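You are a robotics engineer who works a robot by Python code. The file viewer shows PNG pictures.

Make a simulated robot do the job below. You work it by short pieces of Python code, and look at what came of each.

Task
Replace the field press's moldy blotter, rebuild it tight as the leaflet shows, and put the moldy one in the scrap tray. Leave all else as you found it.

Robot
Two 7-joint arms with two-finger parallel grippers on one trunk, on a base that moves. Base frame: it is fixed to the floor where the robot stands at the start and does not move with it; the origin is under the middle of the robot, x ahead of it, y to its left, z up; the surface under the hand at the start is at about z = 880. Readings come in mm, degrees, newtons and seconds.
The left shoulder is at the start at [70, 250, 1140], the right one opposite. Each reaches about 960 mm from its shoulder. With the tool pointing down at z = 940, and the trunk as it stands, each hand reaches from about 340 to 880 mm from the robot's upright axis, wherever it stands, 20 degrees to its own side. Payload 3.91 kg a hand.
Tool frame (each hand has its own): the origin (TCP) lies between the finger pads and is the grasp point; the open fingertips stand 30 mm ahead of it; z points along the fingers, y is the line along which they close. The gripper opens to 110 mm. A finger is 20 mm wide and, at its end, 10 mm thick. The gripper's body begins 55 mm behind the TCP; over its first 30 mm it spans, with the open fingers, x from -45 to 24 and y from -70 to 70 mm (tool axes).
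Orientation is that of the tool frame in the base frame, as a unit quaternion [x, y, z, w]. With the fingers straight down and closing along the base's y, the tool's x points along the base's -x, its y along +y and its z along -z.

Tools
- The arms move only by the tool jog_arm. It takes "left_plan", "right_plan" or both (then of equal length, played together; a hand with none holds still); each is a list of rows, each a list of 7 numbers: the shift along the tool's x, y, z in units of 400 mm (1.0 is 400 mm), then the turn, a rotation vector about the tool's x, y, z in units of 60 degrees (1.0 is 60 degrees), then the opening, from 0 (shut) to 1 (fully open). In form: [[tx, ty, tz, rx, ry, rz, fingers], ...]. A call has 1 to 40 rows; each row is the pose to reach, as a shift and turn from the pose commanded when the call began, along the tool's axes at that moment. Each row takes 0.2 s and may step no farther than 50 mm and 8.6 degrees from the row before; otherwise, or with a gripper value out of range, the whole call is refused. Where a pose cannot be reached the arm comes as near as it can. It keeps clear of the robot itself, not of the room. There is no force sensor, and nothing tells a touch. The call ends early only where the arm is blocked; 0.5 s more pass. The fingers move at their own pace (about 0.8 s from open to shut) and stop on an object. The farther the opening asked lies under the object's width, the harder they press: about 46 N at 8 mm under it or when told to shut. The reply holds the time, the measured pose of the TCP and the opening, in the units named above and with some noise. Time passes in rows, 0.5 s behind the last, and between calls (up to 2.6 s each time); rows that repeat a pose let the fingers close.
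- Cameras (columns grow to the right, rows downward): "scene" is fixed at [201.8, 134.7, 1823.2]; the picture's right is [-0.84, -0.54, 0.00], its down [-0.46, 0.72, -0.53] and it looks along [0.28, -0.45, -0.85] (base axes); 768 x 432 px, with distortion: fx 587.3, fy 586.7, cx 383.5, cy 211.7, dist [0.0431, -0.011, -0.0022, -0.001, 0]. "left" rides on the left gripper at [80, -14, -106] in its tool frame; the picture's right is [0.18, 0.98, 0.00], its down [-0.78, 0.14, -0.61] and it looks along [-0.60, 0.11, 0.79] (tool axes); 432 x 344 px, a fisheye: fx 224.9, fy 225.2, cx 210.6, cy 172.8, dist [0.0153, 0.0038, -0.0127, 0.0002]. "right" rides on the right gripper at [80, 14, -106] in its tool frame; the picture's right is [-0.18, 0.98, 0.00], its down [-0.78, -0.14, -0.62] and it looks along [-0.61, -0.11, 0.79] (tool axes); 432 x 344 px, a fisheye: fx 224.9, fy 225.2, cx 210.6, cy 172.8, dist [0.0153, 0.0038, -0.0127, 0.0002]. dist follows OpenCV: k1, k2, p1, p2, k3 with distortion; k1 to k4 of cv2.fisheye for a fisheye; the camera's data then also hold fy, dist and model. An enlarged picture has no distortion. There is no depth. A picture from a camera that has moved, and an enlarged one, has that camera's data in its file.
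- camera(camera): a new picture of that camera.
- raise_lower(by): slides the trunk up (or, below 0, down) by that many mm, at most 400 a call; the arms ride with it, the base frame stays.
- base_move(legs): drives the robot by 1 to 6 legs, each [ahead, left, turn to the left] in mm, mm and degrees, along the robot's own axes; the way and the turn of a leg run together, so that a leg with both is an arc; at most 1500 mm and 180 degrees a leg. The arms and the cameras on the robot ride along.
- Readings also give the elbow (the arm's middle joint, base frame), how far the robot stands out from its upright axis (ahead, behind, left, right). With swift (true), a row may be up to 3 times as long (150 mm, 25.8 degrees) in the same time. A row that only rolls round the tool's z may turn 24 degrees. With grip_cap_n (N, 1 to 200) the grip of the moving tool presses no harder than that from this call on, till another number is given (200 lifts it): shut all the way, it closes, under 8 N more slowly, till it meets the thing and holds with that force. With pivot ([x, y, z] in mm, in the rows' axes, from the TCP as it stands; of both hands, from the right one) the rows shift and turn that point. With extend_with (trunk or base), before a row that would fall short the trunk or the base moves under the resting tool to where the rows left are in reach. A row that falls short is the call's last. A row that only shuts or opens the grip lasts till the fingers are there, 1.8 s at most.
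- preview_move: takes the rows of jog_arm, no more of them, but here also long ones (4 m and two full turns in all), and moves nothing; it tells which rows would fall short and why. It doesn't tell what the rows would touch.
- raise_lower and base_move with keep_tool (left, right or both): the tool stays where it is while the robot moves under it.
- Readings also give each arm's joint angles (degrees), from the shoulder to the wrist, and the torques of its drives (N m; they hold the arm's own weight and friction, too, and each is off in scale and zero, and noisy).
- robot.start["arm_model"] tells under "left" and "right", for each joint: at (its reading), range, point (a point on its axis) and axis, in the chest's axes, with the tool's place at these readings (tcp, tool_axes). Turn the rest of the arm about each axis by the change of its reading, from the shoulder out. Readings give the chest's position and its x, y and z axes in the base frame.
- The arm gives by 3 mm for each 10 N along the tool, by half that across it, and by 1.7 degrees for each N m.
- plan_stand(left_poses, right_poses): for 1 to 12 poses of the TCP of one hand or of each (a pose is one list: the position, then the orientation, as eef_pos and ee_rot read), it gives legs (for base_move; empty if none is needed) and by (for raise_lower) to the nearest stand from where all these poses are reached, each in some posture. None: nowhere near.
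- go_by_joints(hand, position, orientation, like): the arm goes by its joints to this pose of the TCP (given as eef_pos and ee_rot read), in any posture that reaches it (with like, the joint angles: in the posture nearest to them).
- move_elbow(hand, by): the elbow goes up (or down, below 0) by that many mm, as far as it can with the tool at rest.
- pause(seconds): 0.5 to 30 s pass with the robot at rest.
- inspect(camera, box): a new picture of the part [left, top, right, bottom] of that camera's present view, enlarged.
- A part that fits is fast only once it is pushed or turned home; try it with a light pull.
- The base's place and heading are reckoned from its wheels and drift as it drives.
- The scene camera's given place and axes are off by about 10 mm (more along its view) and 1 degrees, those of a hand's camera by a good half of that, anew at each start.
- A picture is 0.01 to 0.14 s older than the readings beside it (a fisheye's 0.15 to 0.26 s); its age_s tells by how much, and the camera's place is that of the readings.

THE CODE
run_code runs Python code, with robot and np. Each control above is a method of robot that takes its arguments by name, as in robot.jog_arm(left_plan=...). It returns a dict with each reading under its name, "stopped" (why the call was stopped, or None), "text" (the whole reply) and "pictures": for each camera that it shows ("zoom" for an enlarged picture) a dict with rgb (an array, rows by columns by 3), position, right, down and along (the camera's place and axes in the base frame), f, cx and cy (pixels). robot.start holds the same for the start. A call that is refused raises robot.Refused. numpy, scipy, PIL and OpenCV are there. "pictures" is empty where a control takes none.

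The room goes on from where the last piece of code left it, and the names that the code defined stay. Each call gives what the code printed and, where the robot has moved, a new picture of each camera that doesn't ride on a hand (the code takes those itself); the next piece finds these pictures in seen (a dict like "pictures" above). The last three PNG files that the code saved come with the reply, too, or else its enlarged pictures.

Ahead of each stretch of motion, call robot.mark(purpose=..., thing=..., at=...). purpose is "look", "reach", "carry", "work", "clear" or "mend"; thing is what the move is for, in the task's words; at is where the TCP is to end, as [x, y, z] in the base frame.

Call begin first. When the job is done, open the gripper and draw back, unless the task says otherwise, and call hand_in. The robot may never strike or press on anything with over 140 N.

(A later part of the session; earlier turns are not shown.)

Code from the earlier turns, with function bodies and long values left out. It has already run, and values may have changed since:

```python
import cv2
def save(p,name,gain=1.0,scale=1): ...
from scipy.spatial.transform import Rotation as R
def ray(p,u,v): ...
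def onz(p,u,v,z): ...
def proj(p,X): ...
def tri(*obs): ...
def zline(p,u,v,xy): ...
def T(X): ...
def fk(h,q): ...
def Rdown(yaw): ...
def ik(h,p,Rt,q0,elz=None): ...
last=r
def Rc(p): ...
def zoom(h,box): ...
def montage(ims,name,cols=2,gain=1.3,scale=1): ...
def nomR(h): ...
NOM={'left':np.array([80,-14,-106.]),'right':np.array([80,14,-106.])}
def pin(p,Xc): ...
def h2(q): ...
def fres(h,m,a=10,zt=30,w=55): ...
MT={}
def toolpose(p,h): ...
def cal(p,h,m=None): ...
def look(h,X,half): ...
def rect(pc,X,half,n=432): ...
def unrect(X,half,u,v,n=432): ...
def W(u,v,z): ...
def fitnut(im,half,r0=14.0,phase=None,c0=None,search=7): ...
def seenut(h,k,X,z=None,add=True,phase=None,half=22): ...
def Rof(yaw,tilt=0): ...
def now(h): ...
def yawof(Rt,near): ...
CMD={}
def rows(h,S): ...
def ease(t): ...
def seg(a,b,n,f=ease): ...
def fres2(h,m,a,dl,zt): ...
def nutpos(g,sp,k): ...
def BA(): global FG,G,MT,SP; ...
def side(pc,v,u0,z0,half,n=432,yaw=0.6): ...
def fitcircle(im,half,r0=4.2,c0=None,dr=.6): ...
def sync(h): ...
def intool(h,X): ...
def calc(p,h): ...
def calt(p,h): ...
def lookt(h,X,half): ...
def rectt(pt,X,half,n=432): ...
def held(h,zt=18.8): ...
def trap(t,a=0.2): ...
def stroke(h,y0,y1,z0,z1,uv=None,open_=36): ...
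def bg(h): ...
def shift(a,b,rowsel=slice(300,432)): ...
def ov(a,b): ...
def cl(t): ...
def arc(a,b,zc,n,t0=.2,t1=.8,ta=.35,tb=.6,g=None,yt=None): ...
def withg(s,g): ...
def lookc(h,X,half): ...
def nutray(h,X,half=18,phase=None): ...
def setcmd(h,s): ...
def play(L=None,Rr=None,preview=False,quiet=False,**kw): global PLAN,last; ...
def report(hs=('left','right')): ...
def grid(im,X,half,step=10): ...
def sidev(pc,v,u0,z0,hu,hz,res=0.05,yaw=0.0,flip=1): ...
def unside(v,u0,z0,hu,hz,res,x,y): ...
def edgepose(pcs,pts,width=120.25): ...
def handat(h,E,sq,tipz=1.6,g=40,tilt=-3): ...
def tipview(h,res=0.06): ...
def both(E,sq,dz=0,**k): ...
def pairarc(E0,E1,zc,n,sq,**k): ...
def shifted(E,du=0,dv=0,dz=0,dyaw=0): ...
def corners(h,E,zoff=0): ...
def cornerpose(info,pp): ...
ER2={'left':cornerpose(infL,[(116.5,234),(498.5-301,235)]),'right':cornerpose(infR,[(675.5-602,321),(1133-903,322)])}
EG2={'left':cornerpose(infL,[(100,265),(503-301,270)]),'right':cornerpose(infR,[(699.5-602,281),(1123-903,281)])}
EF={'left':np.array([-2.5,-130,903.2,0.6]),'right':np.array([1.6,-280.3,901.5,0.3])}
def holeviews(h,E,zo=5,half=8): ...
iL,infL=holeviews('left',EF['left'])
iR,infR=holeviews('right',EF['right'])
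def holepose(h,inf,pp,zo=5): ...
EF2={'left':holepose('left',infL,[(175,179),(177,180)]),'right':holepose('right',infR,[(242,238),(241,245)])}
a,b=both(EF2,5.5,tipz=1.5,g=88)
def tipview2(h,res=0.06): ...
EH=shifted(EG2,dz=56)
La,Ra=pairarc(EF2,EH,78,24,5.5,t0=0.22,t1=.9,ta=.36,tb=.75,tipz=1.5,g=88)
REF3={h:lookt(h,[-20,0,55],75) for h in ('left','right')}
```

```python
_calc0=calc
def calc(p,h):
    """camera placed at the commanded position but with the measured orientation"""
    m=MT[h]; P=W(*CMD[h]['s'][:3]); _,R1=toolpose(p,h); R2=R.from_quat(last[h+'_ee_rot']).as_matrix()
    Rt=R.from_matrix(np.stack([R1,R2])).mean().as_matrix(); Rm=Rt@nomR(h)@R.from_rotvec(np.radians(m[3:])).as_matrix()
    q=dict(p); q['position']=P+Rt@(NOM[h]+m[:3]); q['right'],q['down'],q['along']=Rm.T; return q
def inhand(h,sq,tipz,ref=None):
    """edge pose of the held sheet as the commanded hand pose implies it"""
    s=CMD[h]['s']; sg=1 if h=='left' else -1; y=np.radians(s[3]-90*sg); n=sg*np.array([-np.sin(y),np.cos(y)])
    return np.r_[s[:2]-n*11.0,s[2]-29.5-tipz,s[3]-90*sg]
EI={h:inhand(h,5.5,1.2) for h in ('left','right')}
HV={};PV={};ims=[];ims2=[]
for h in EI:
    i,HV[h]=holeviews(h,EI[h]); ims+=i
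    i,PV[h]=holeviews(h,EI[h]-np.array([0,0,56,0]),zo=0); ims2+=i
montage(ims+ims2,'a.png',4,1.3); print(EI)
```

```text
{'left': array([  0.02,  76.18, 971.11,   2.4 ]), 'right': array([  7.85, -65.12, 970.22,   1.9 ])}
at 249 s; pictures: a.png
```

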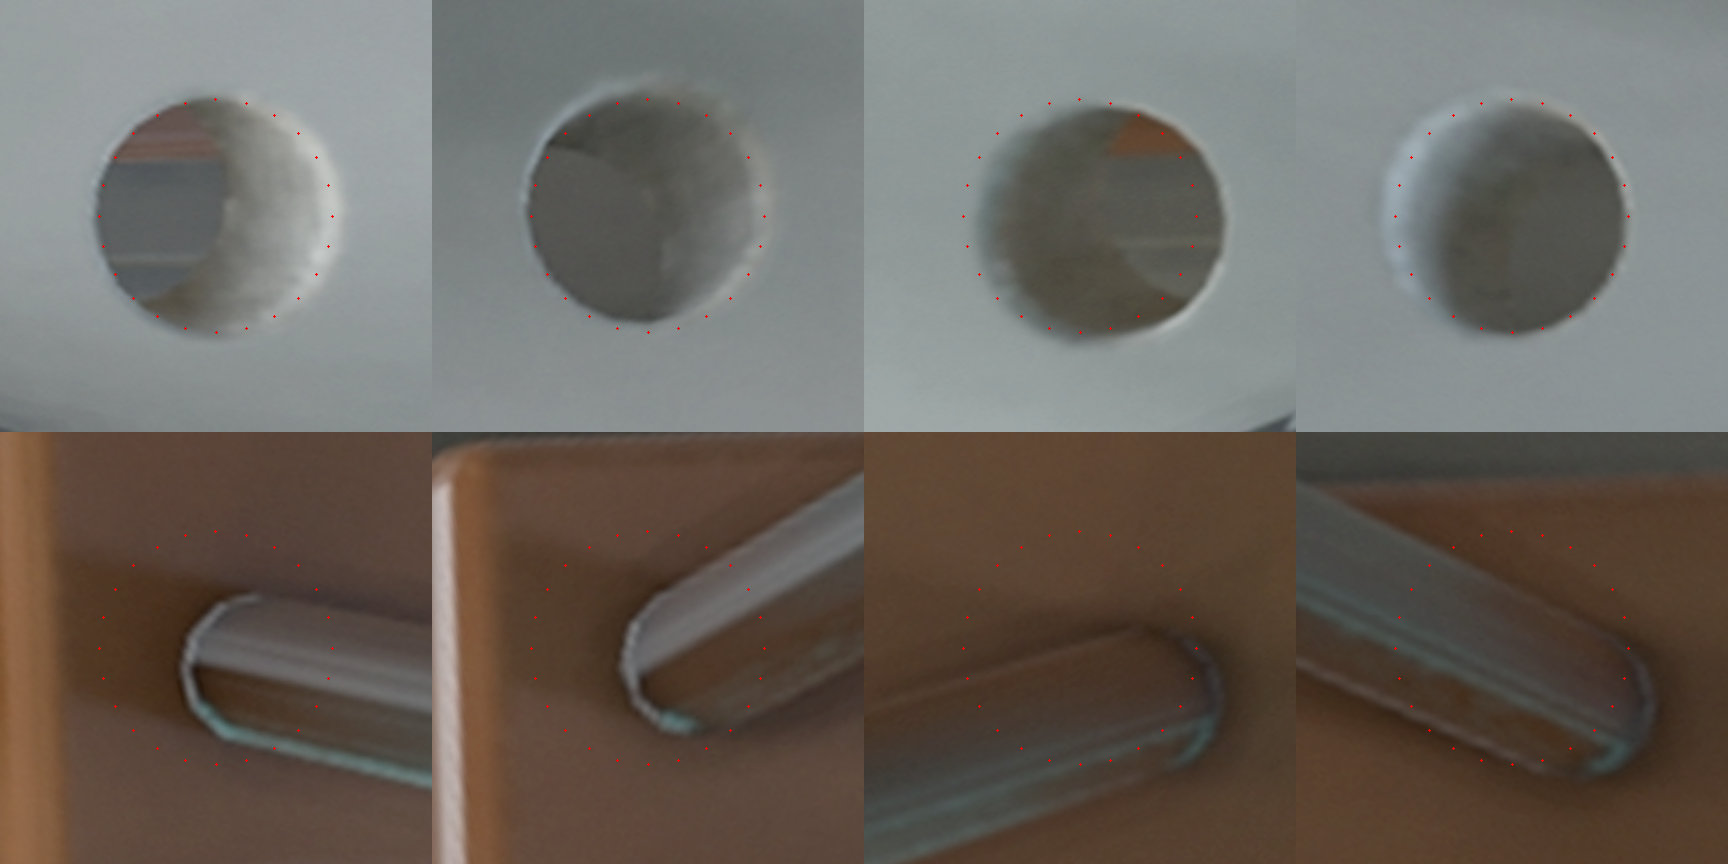

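```python
Hh={'left':holepose('left',HV['left'],[(214,218),(213,205)]),'right':holepose('right',HV['right'],[(244,225),(214,217)])}
Pp={'left':holepose('left',PV['left'],[(256,236),(263,228)],zo=0),'right':holepose('right',PV['right'],[(285,266),(286,273)],zo=0)}
for h in Hh: print(h,Hh[h],Pp[h],Pp[h]-Hh[h])
```

```text
left [  0.06  76.86 971.84   2.41] [ -0.59  74.92 915.75   2.22] [ -0.64  -1.94 -56.09  -0.2 ]
right [  7.87 -66.05 970.71   2.65] [  5.87 -67.38 913.65   1.88] [ -1.99  -1.33 -57.06  -0.76]
at 249 s; pictures: none, as the robot has not moved
```

```python
E1=shifted(EH,-1.3,-1.7,-1.5,-0.5); E2=shifted(E1,dz=-13)
k=dict(tipz=1.5,g=88); a,b=both(E1,5.5,**k); a2,b2=both(E2,5.5,**k)
robot.mark(purpose='carry',thing='fresh blotter',at=W(*both(shifted(E1,dz=-54.5),5.5,**k)[1][:3]).tolist())
play(seg(CMD['left']['s'],a,2)+seg(a,a2,6),seg(CMD['right']['s'],b,2)+seg(b,b2,6)); robot.pause(seconds=.5)
ims=[]
for h in EI: ims+=holeviews(h,inhand(h,5.5,1.2))[0]
montage(ims,'a.png',4,1.3)
montage([tipview2('left'),tipview2('right')],'b.png',2,1.3,1.0)
```

```text
left cmd [ -1.    85.49 987.31  91.9   -3.    88.  ] | cam [1.73 8.62 0.18] [-0.06  0.99 -0.  ] | read [1.46 9.48 0.29] [-0.16  0.97  0.05] w 88.2
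   q [89.0, 50.3, -82.0, 102.4, -88.2, 95.5, 143.9] tq [21.78, -6.55, 10.8, 1.77, 1.88, -2.62, 0.25] t 251.2 chest 1136.7
right cmd [  6.18 -77.84 986.42 -88.6   -3.    88.  ] | cam [-0.15 -4.43  1.03] [ 0.09  1.22 -0.12] | read [ 0.65 -4.98  2.58] [-0.05  1.19 -0.3 ] w 87.6
   q [91.0, 5.9, -84.6, 80.3, -89.6, 93.8, 162.9] tq [35.53, -7.1, 15.62, 1.6, 0.67, -2.5, 0.28] t 251.2 chest 1136.7
at 252 s; pictures: scene, a.png, b.png
```

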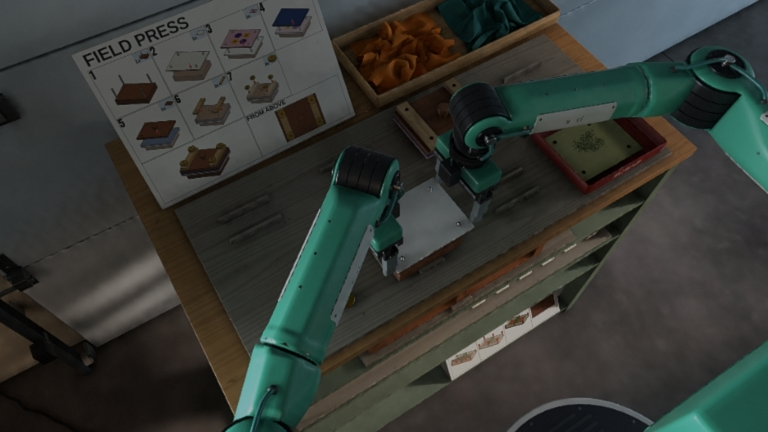

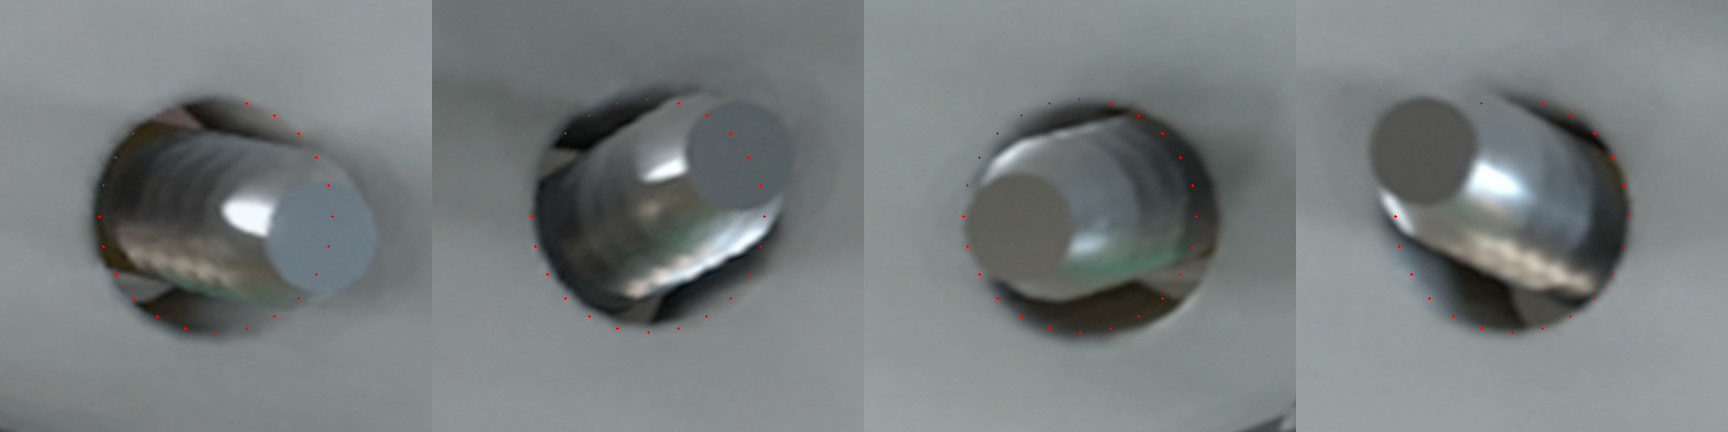

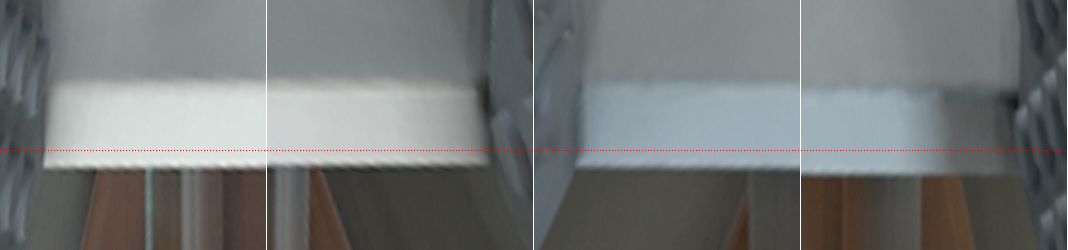

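```python
E3=shifted(E2,0,-0.5,-42.3); a,b=both(E3,5.5,**k); a2,b2=both(E3,-6,**k)
play(seg(CMD['left']['s'],a,9)+[a]+seg(a,a2,5),seg(CMD['right']['s'],b,9)+[b]+seg(b,b2,5)); robot.pause(seconds=.5)
ims=[];HV={}
for h in EI:
    i,HV[h]=holeviews(h,E3[h]); ims+=i
montage(ims,'a.png',4,1.3); print(E3)
montage([lookt(h,[-20,0,25],65) for h in ('left','right')],'b.png',2,1.4,1.6)
```

```text
left cmd [ -1.38  96.49 945.01  91.9   -3.    88.  ] | cam [2.73 1.12 0.34] [ 0.07 -0.02 -0.03] | read [2.14 2.37 0.09] [ 0.13 -0.08  0.14] w 87.9
   q [84.9, 51.2, -83.0, 102.6, -90.8, 91.2, 142.8] tq [21.79, 1.65, 9.27, -1.04, -0.21, 0.05, 0.13] t 255.9 chest 1136.7
right cmd [  6.46 -89.83 944.12 -88.6   -3.    88.  ] | cam [-0.39 -2.12  1.07] [0.27 0.08 0.12] | read [-0.96 -2.3   3.18] [0.14 0.07 0.05] w 87.6
   q [87.7, 7.9, -86.5, 82.5, -92.2, 90.0, 163.2] tq [35.12, -0.45, 12.21, 0.91, 0.05, -0.02, 0.0] t 255.9 chest 1136.7
{'left': array([ -0.8 ,  78.95, 914.17,   1.9 ]), 'right': array([  6.03, -72.29, 913.28,   1.4 ])}
at 256 s; pictures: scene, a.png, b.png
```

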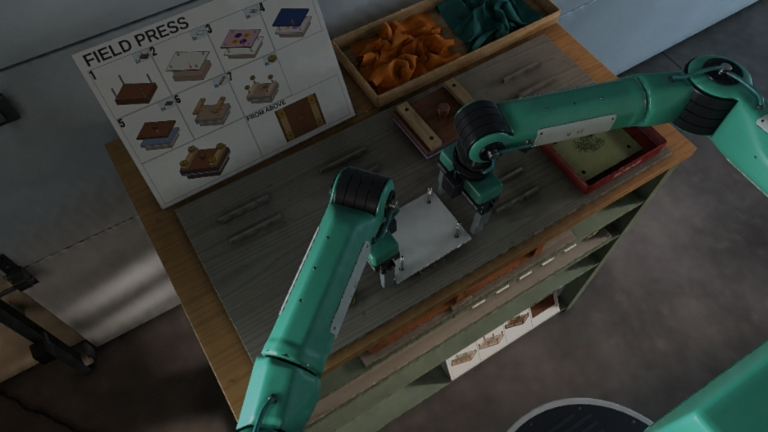

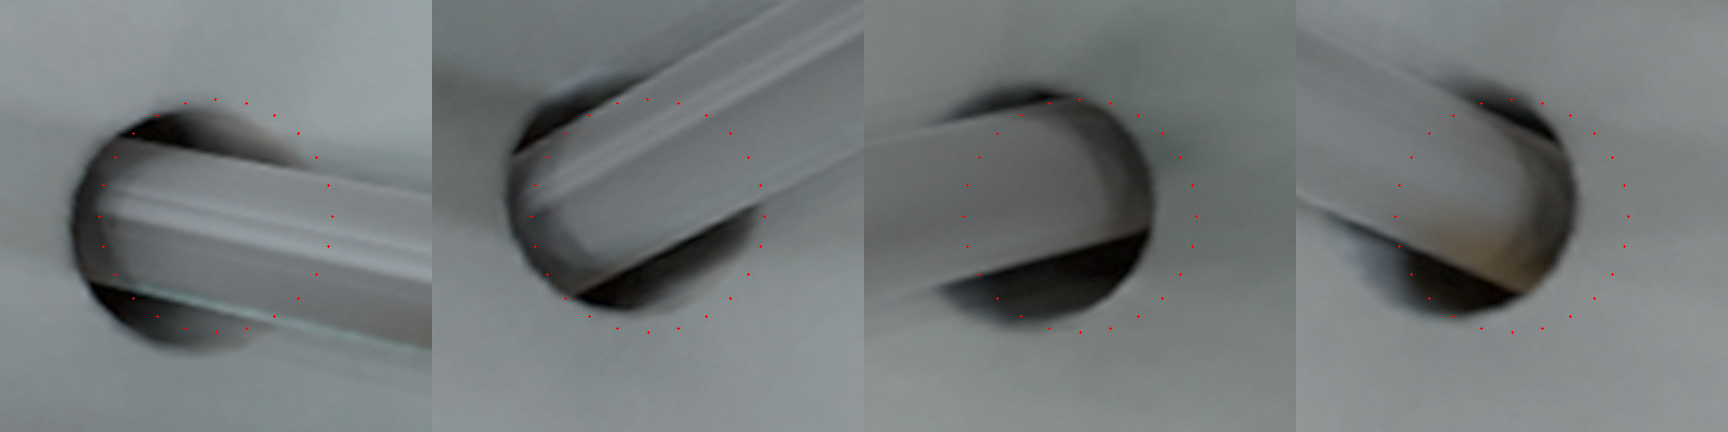

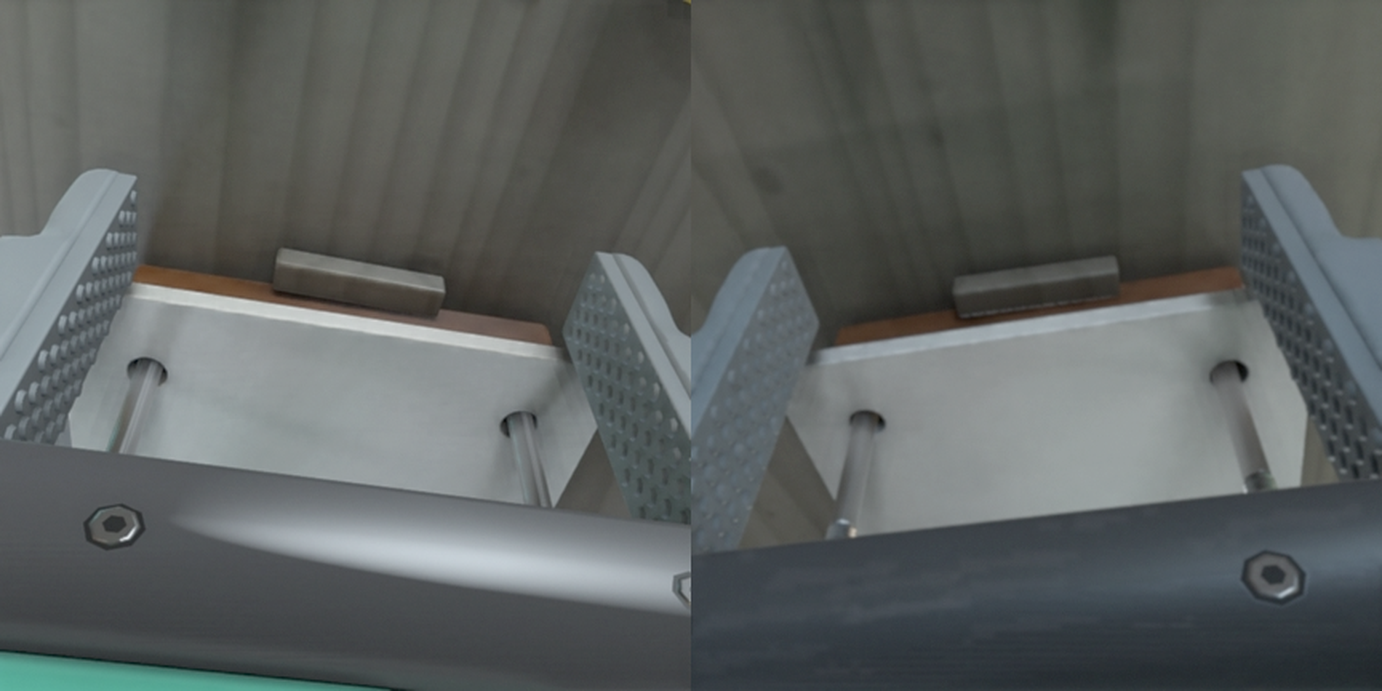

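```python
EB={'left':holepose('left',HV['left'],[(192,231),(192,192)]),'right':holepose('right',HV['right'],[(171,207),(162,200)])}; print(EB)
a,b=both(ER2,-5.5,tipz=1.4,g=40)
La=arc(CMD['left']['s'],a,1010,21,t0=.2,t1=.8,ta=.28,tb=.7); Ra=arc(CMD['right']['s'],b,1008,21,t0=.2,t1=.8,ta=.28,tb=.7)
robot.mark(purpose='reach',thing='flower sheet, blue sheet, lid and battens',at=W(*b[:3]).tolist())
play(La,Ra); robot.pause(seconds=.5)
iL,infL=corners('left',ER2['left']); iR,infR=corners('right',ER2['right']); montage(iL+iR,'a.png',4,1.5)
```

```text
{'left': array([ -0.95,  81.76, 916.32,   1.87]), 'right': array([  6.52, -70.85, 913.67,   1.62])}
left cmd [195.74 -92.82 934.03  92.32  -3.    40.  ] | cam [ 2.53 -0.25 -0.65] [-0.03 -0.23  0.06] | read [1.55 1.07 0.77] [-0.05 -0.21  0.31] w 40.1
   q [87.9, 8.6, -85.5, 45.2, -92.1, 89.3, 128.4] tq [31.76, 0.63, 6.89, -0.19, -0.16, 0.08, 0.16] t 261.7 chest 1132.4
right cmd [ 203.96 -278.74  932.2   -88.12   -3.     40.  ] | cam [-0.11 -1.12  2.33] [ 0.06 -0.26  0.19] | read [ 0.01 -2.23  3.5 ] [ 0.15 -0.34  0.02] w 40.4
   q [88.0, 11.8, -85.4, 45.7, -91.7, 89.5, 121.9] tq [40.48, 0.08, 8.63, 1.15, -0.01, -0.08, 0.03] t 261.7 chest 1132.4
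at 262 s; pictures: scene, a.png
```

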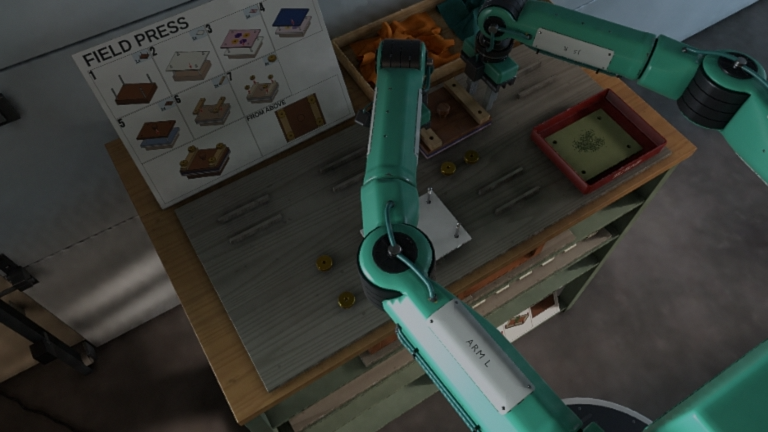

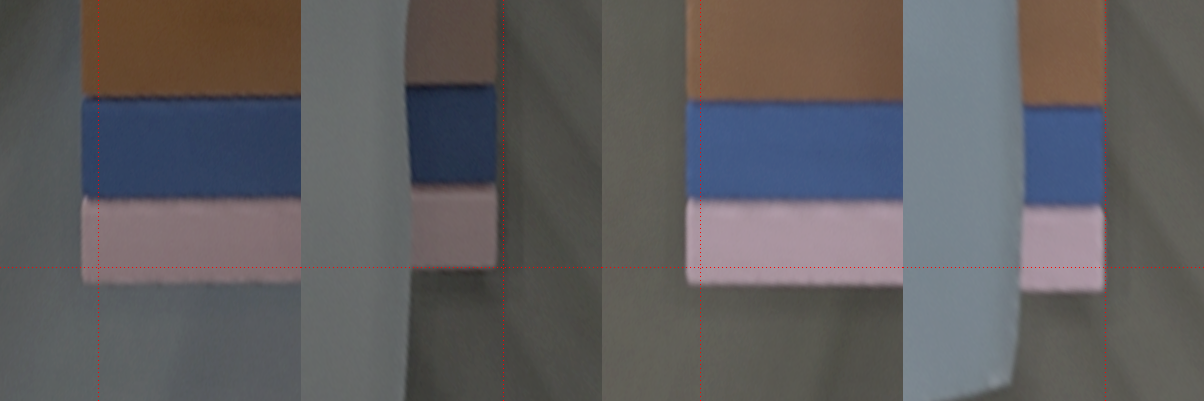

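```python
ER3={'left':cornerpose(infL,[(81.5,284),(497-301,268)]),'right':cornerpose(infR,[(686-602,285),(1103.5-903,293)])}; print(ER3)
k=dict(tipz=1.4,g=40); a,b=both(ER3,6,**k)
play(seg(CMD['left']['s'],a,7),seg(CMD['right']['s'],b,7)); robot.pause(seconds=.5)
montage([tipview('left'),tipview('right')],'a.png',1,1.4,1.0)
```

```text
{'left': array([ 195.86, -109.31,  903.53,    1.99]), 'right': array([ 202.76, -262.28,  900.84,    1.7 ])}
left cmd [ 195.67 -103.76  934.27   91.99   -3.     40.  ] | cam [ 0.74  5.22 -1.09] [-0.02  0.37 -0.24] | read [1.74 6.01 0.43] [ 0.06  0.43 -0.12] w 40.1
   q [88.0, 7.7, -85.7, 44.5, -92.4, 89.6, 128.6] tq [32.41, -7.47, 8.44, 2.96, 1.64, -1.46, 0.17] t 263.8 chest 1132.3
right cmd [ 202.92 -267.83  931.58  -88.3    -3.     40.  ] | cam [-0.09 -7.62  2.12] [-0.07  0.55  0.17] | read [ 0.67 -7.05  2.72] [-0.07  0.62  0.01] w 40.4
   q [88.1, 10.9, -85.8, 45.0, -92.1, 89.9, 122.5] tq [42.68, -7.21, 11.49, 3.97, 1.82, -0.96, 0.14] t 263.8 chest 1132.3
at 264 s; pictures: scene, a.png
```

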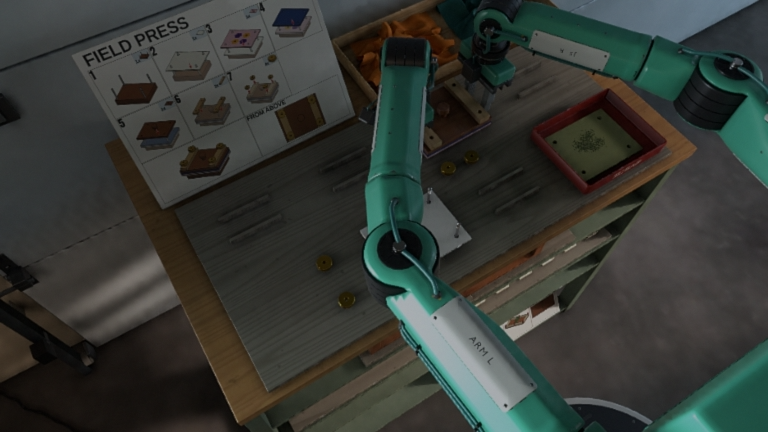

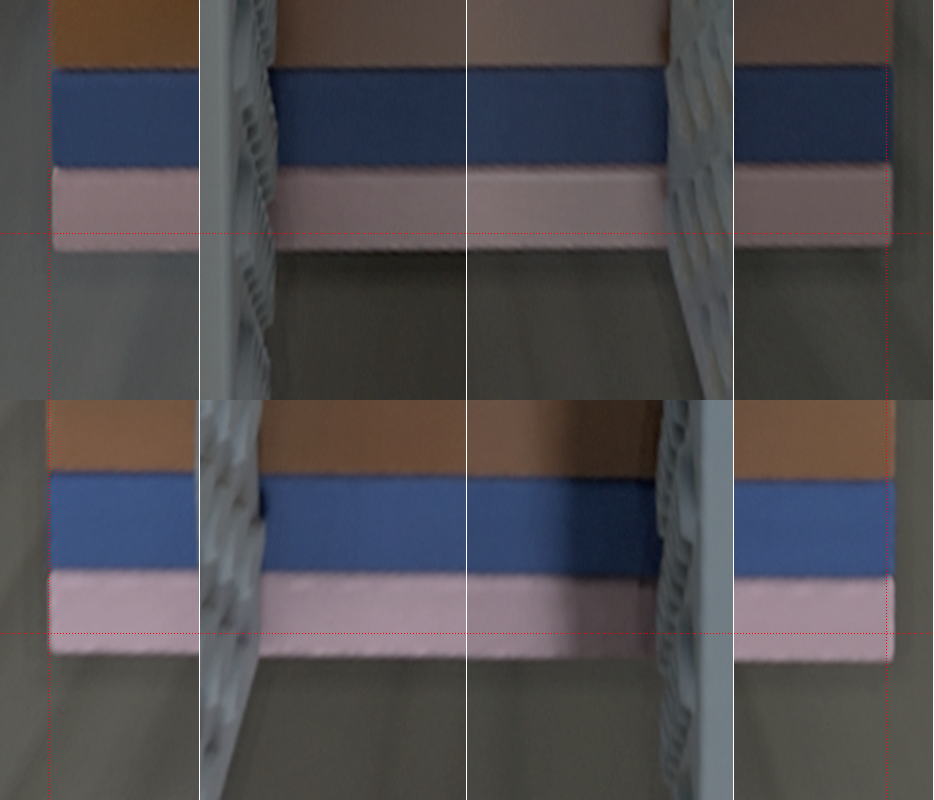

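```python
EH2={'left':np.array([-0.9,80.3,920.4+51,1.95]),'right':np.array([6.8,-71.0,918.8+51,1.6])}
La,Ra=pairarc(ER3,EH2,77,28,6,t0=0.14,t1=.9,ta=.38,tb=.75,**k)
robot.mark(purpose='carry',thing='flower sheet, blue sheet, lid and battens',at=W(*Ra[-1][:3]).tolist())
play(La,Ra); robot.pause(seconds=.5)
EI={h:inhand(h,6,1.2) for h in ('left','right')}; CI={};CB={};ims=[];ims2=[]
for h in EI:
    i,CI[h]=corners(h,EI[h]); ims+=i
    i,CB[h]=corners(h,EI[h]-np.array([0,0,56,0])); ims2+=i
montage(ims+ims2,'a.png',4,1.3,1.3)
montage([lookt(h,[-12,0,60],85) for h in ('left','right')],'b.png',2,1.3,1.8)
```

```text
left cmd [  -1.09   85.85 1002.14   91.95   -3.     40.  ] | cam [ 2.46  7.69 -2.83] [-0.22  0.93 -0.25] | read [1.02 8.12 0.66] [-0.17  0.96 -0.22] w 40.1
   q [90.1, 50.1, -80.9, 102.3, -87.3, 97.1, 144.4] tq [22.41, -7.75, 11.32, 2.44, 2.16, -3.04, 0.17] t 270.0 chest 1132.9
right cmd [   6.95  -76.55 1000.54  -88.4    -3.     40.  ] | cam [-0.15 -6.4   0.62] [-0.28  1.16 -0.16] | read [ 0.91 -6.13  0.96] [-0.14  1.13 -0.25] w 40.7
   q [92.3, 5.8, -83.9, 79.7, -88.3, 94.8, 162.4] tq [36.38, -7.97, 16.78, 1.96, 0.78, -2.89, 0.15] t 270.0 chest 1132.9
at 271 s; pictures: scene, a.png, b.png
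```

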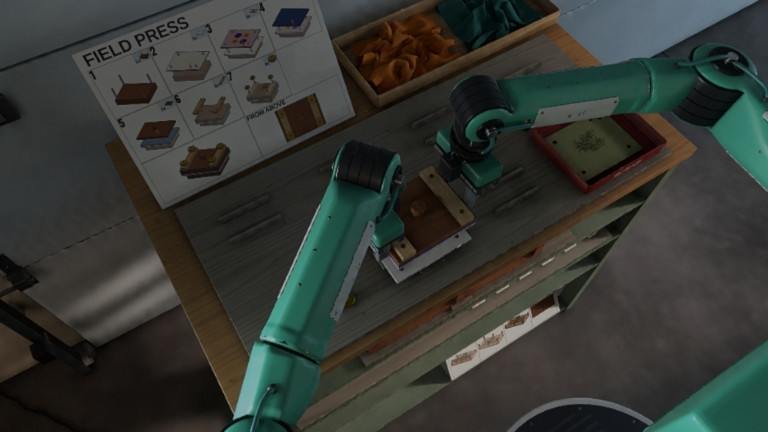

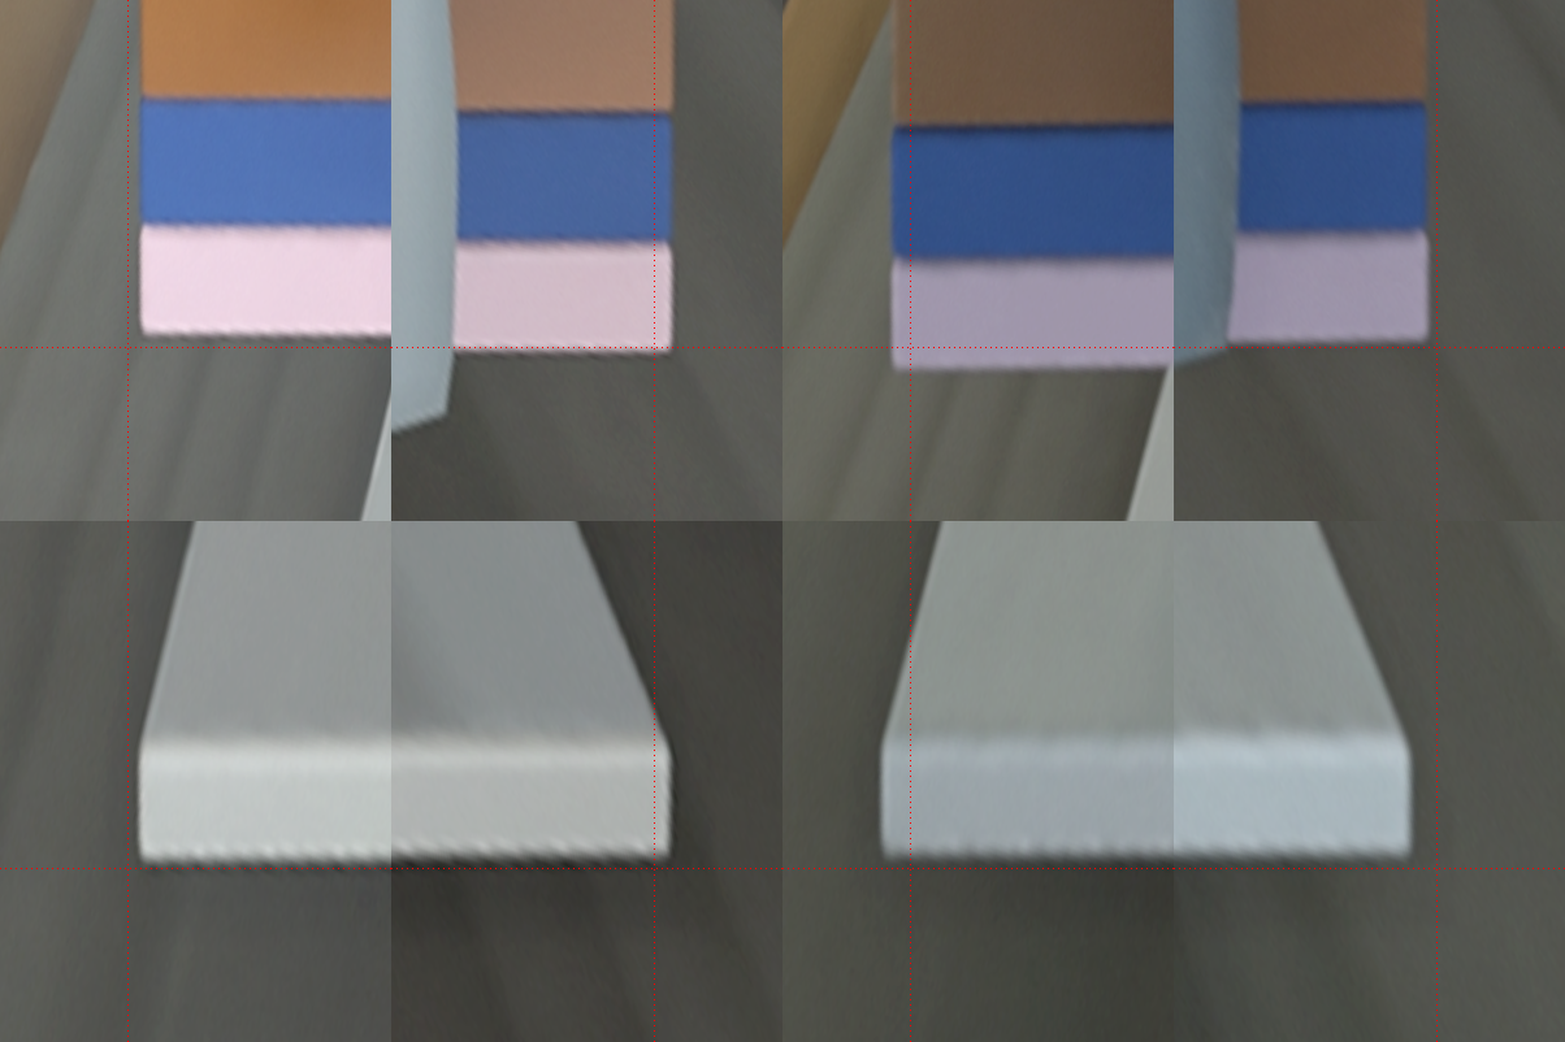

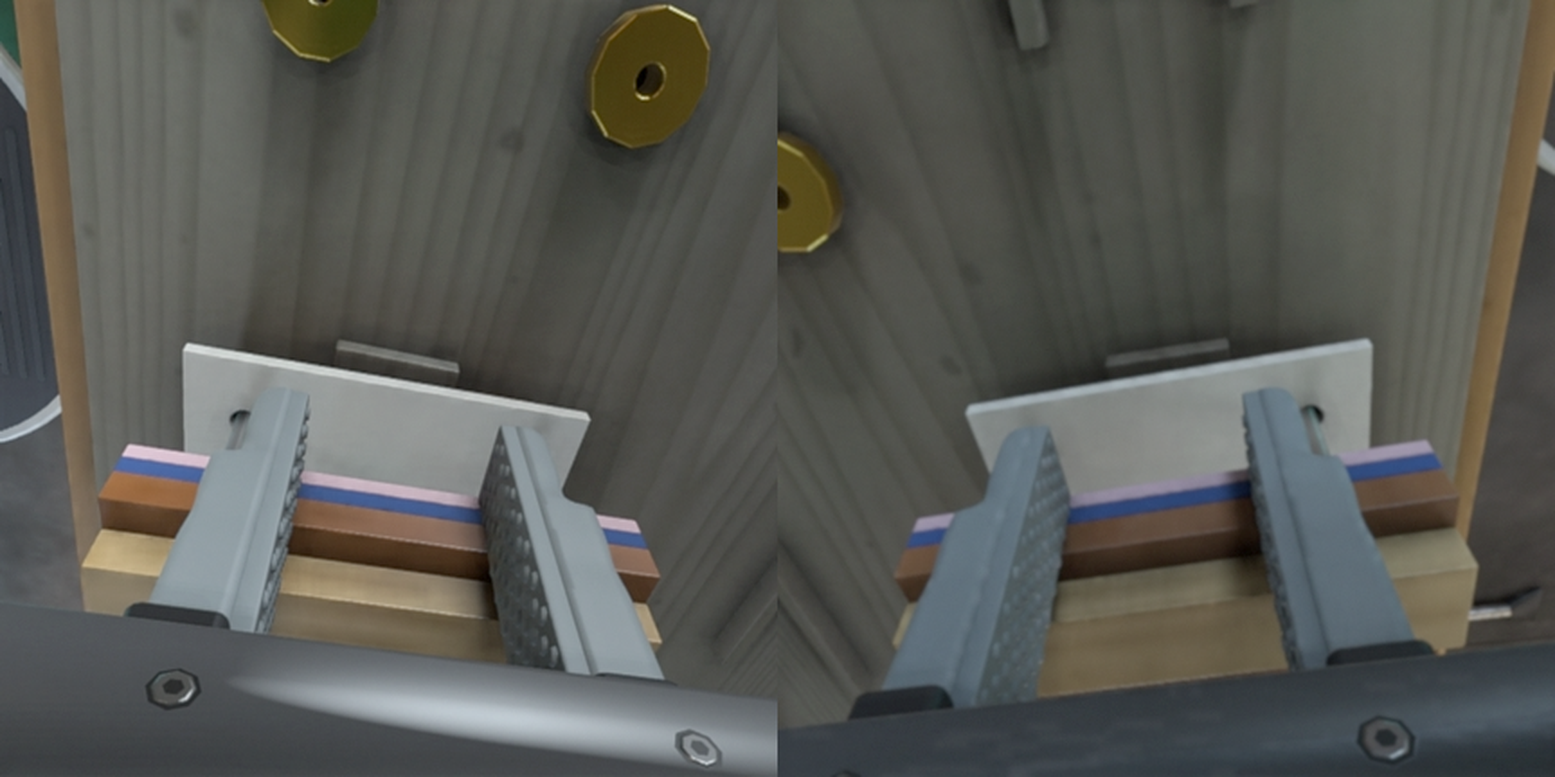

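```python
def px(x,y,col,row): return ((x+.5)/1.3-.5-301*col,(y+.5)/1.3-.5-401*row)
Hh={'left':cornerpose(CI['left'],[px(140,335,0,0),px(672,352,1,0)]),'right':cornerpose(CI['right'],[px(892,370,2,0),px(1429,342,3,0)])}
Pp={'left':cornerpose(CB['left'],[px(138.5,862,0,1),px(670.5,861,1,1)]),'right':cornerpose(CB['right'],[px(882,859,2,1),px(1411,859,3,1)])}
for h in Hh: print(h,Hh[h],Pp[h],Pp[h]-Hh[h])
```

```text
left [ -0.21  74.98 971.76   2.2 ] [ -0.11  75.06 916.13   1.94] [  0.1    0.07 -55.63  -0.26]
right [  6.3  -66.02 970.06   2.03] [  5.4  -65.67 914.42   1.6 ] [ -0.9    0.35 -55.65  -0.43]
at 271 s; pictures: none, as the robot has not moved
```

```python
E1=shifted(EH2,-0.1,0,-24,-0.1); a,b=both(E1,6,**k)
robot.mark(purpose='carry',thing='flower sheet, blue sheet, lid and battens',at=W(*both(shifted(EH2,dz=-51.5),6,**k)[1][:3]).tolist())
play(seg(CMD['left']['s'],a,9),seg(CMD['right']['s'],b,9)); robot.pause(seconds=.5)
montage([tipview('left'),tipview('right')],'a.png',1,1.4,0.8)
montage([lookt(h,[-15,0,25],72) for h in ('left','right')],'b.png',2,1.3,1.5)
```

```text
left cmd [ -1.04  85.85 978.14  91.85  -3.    40.  ] | cam [ 0.72  7.59 -1.33] [-0.21  1.   -0.35] | read [ 1.61  9.84 -0.14] [-0.17  0.97 -0.16] w 40.1
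   q [89.0, 50.5, -82.9, 102.8, -88.5, 94.5, 144.2] tq [22.22, -7.11, 11.34, 2.83, 2.08, -2.97, 0.12] t 272.6 chest 1131.6
right cmd [  6.71 -76.55 976.54 -88.5   -3.    40.  ] | cam [-1.49 -5.03 -0.03] [-0.28  1.13 -0.17] | read [ 1.26 -5.63  2.06] [-0.18  0.97 -0.35] w 40.7
   q [90.6, 5.9, -85.1, 80.2, -89.7, 93.1, 162.6] tq [35.87, -8.17, 16.67, 1.71, 0.85, -2.76, 0.14] t 272.6 chest 1131.6
at 273 s; pictures: scene, a.png, b.png
```

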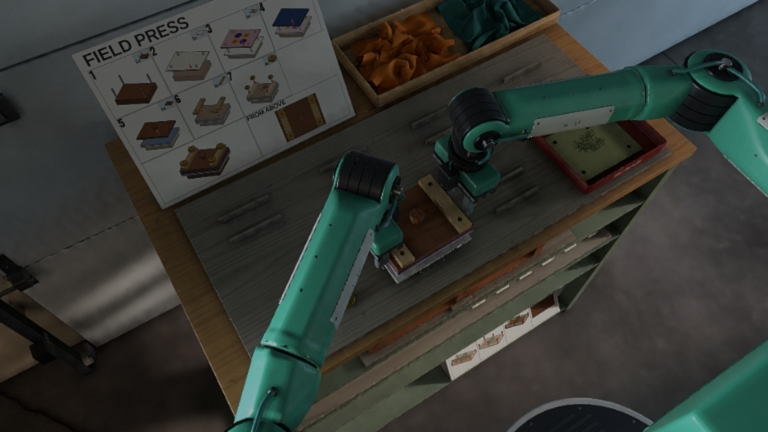

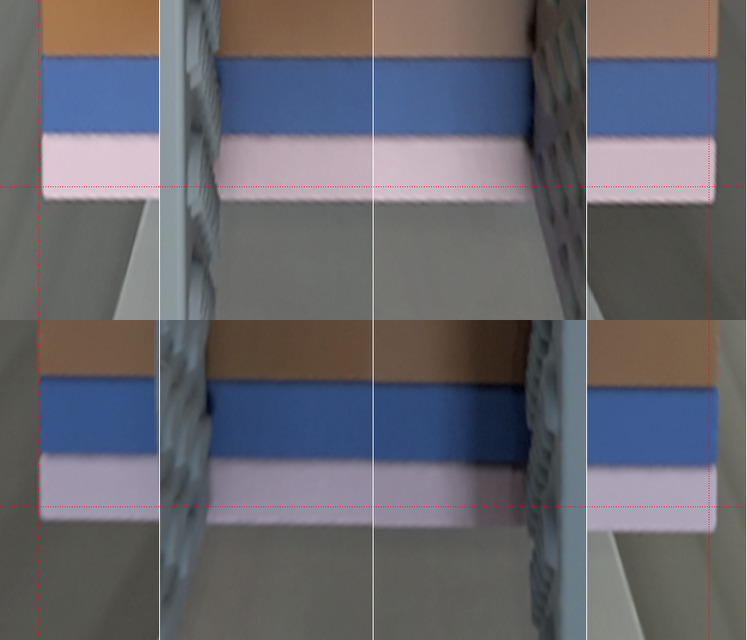

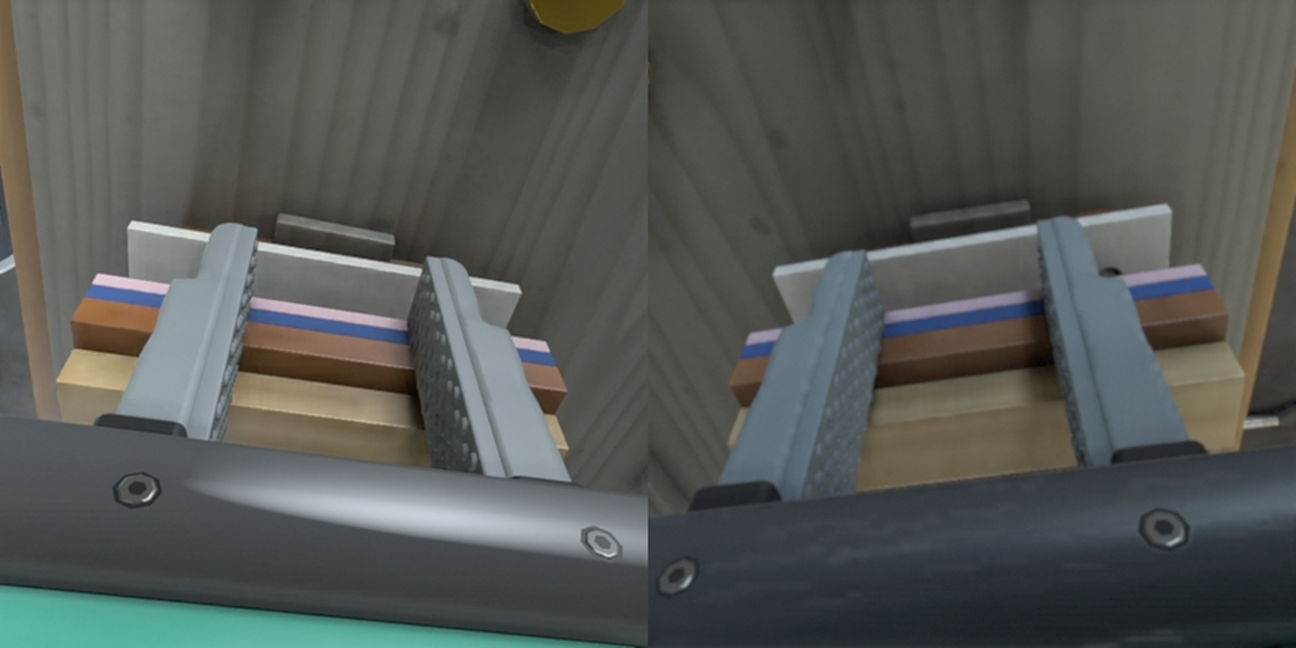

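```python
E2=shifted(E1,0,-0.3,-27.3); a,b=both(E2,6,**k); a2,b2=both(E2,-6,**k)
play(seg(CMD['left']['s'],a,9)+[a]+seg(a,a2,5),seg(CMD['right']['s'],b,9)+[b]+seg(b,b2,5)); robot.pause(seconds=.5)
iL,infL=corners('left',E2['left']); iR,infR=corners('right',E2['right']); montage(iL+iR,'a.png',4,1.4)
montage([lookt(h,[-20,0,20],72) for h in ('left','right')],'b.png',2,1.3,1.7)
save(robot.inspect(camera='scene',box=[352,175,482,290])['pictures']['zoom'],'c.png',1.6)
```

```text
left cmd [ -1.43  97.55 950.84  91.85  -3.    40.  ] | cam [ 0.87  0.49 -0.14] [-0.05 -0.1  -0.08] | read [0.1  1.79 1.56] [-0.01  0.11 -0.01] w 40.1
   q [86.3, 51.6, -83.3, 102.9, -89.9, 91.6, 142.9] tq [21.69, 0.98, 9.43, -0.98, -0.21, 0.06, 0.07] t 277.3 chest 1131.6
right cmd [  7.02 -88.85 949.24 -88.5   -3.    40.  ] | cam [ 0.23 -1.9   2.11] [ 0.05 -0.07  0.35] | read [-0.42 -2.56  2.96] [0.05 0.01 0.21] w 40.5
   q [88.4, 7.9, -86.2, 82.3, -91.5, 90.4, 163.0] tq [35.05, -0.44, 12.39, 0.68, 0.05, -0.03, -0.01] t 277.3 chest 1131.6
at 278 s; pictures: scene, a.png, b.png, c.png
```

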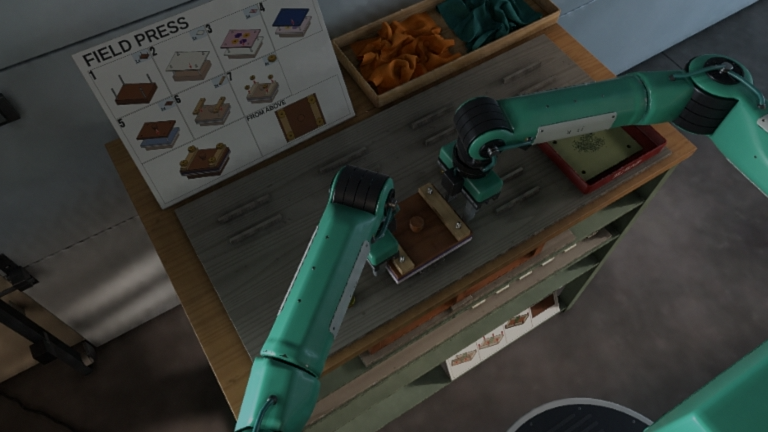

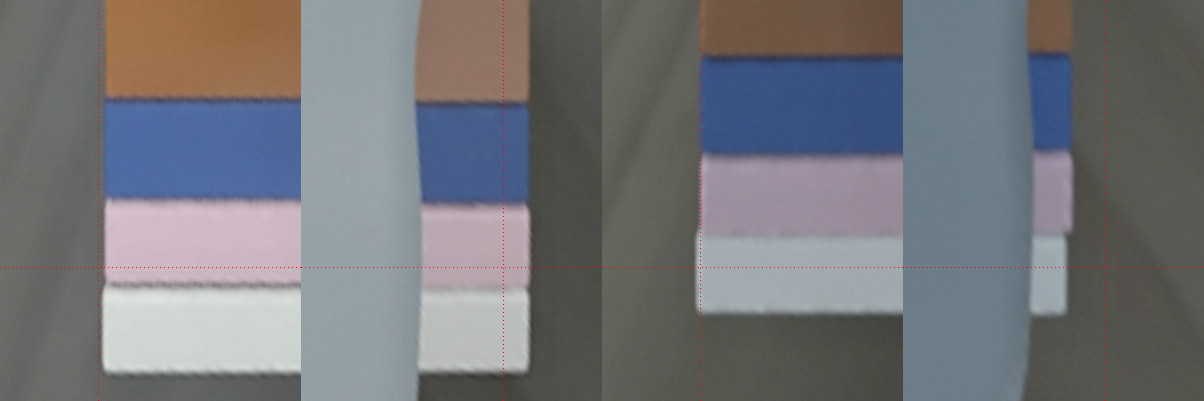

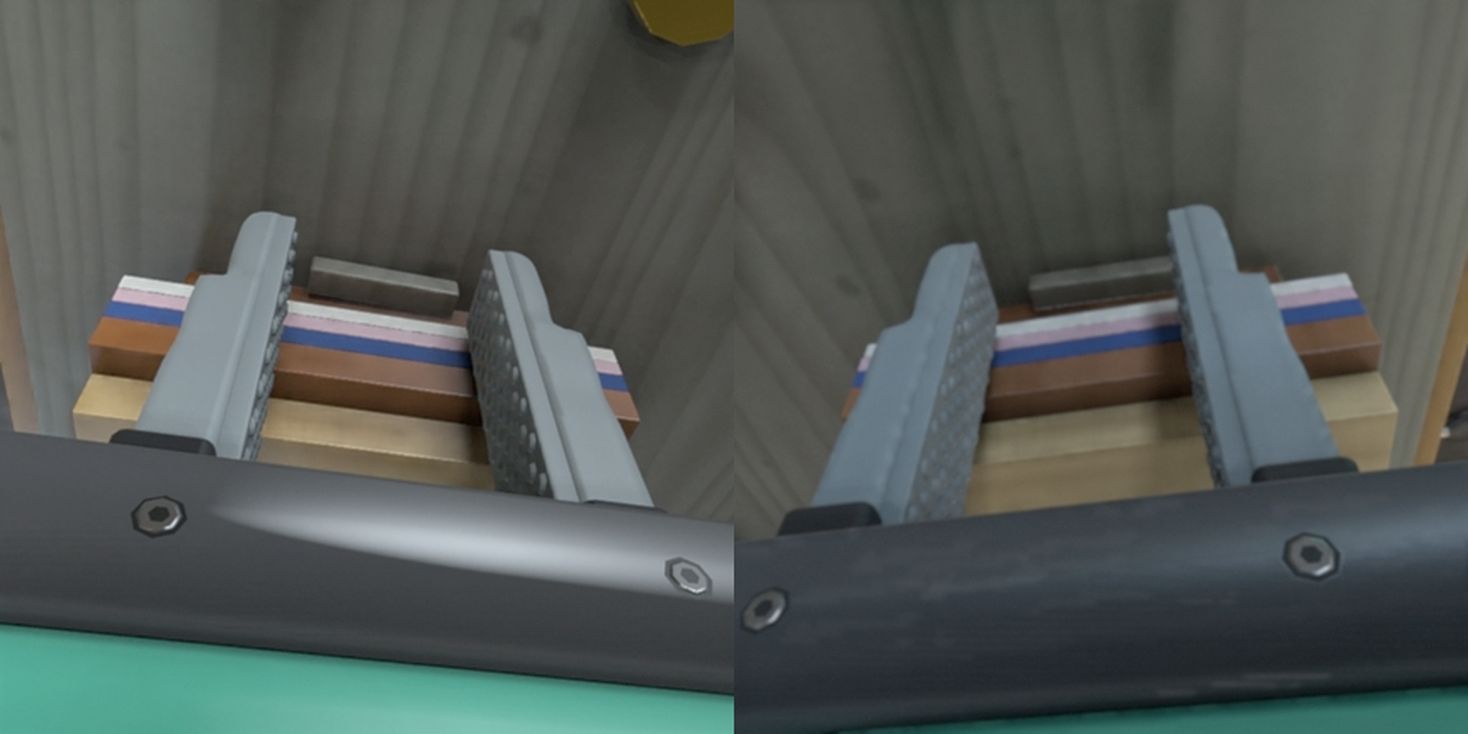

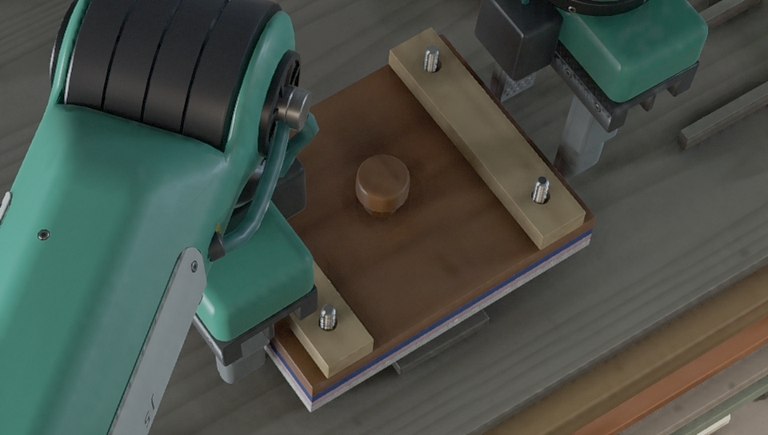

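```python
ES={'left':cornerpose(infL,[(104,286),(529-301,289)]),'right':cornerpose(infR,[(699-602,238),(1073-903,236)])}; print(ES)
def posts(h,E):
    sgh=1 if h=='left' else -1; y=np.radians(E[3]); d=np.array([np.cos(y),np.sin(y)]); n=sgh*np.array([-np.sin(y),np.cos(y)])
    return {('F' if sg>0 else 'N')+h[0].upper():np.r_[np.array(E[:2])+sg*42.125*d-20*n,E[2]+45.5] for sg in (-1,1)}
POST={**posts('left',ES['left']),**posts('right',ES['right'])}; print(POST)
La=arc(CMD['left']['s'],[45,165,926,105.6,0,42],956,14,t0=0,t1=.62,ta=.3,tb=.52)
Ra=arc(CMD['right']['s'],[100,-130,923.3,-76,0,42],954,14,t0=0,t1=.62,ta=.3,tb=.52)
robot.mark(purpose='reach',thing='nut of the field press',at=W(45,165,926).tolist())
play(La,Ra); robot.pause(seconds=.5)
montage(held('left')+held('right'),'a.png',4)
```

```text
{'left': array([ -0.12,  80.96, 920.14,   1.91]), 'right': array([  5.78, -69.78, 918.34,   1.55])}
{'NL': array([-41.56,  59.57, 965.64]), 'FL': array([ 42.64,  62.38, 965.64]), 'NR': array([-36.86, -50.93, 963.84]), 'FR': array([ 47.35, -48.65, 963.84])}
left cmd [ 45.  165.  926.  105.6   0.   42. ] | cam [ 1.68  2.12 -0.38] [0.1  0.11 0.27] | read [2.16 2.65 0.1 ] [0.25 0.06 0.39] w 40.9
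   q [86.4, 52.2, -86.3, 91.7, -92.4, 90.9, 144.5] tq [22.28, 0.78, 9.44, -0.69, -0.26, 0.07, 0.08] t 281.0 chest 1128.9
right cmd [ 100.  -130.   923.3  -76.     0.    42. ] | cam [ 0.28 -1.88  1.58] [-0.05  0.    0.28] | read [ 0.62 -3.57  2.2 ] [-0.07  0.09  0.17] w 41.0
   q [88.0, 5.7, -88.2, 63.9, -92.7, 90.4, 134.4] tq [38.16, -0.57, 10.71, 0.66, -0.03, -0.02, 0.06] t 281.0 chest 1128.9
at 281 s; pictures: scene, a.png
```

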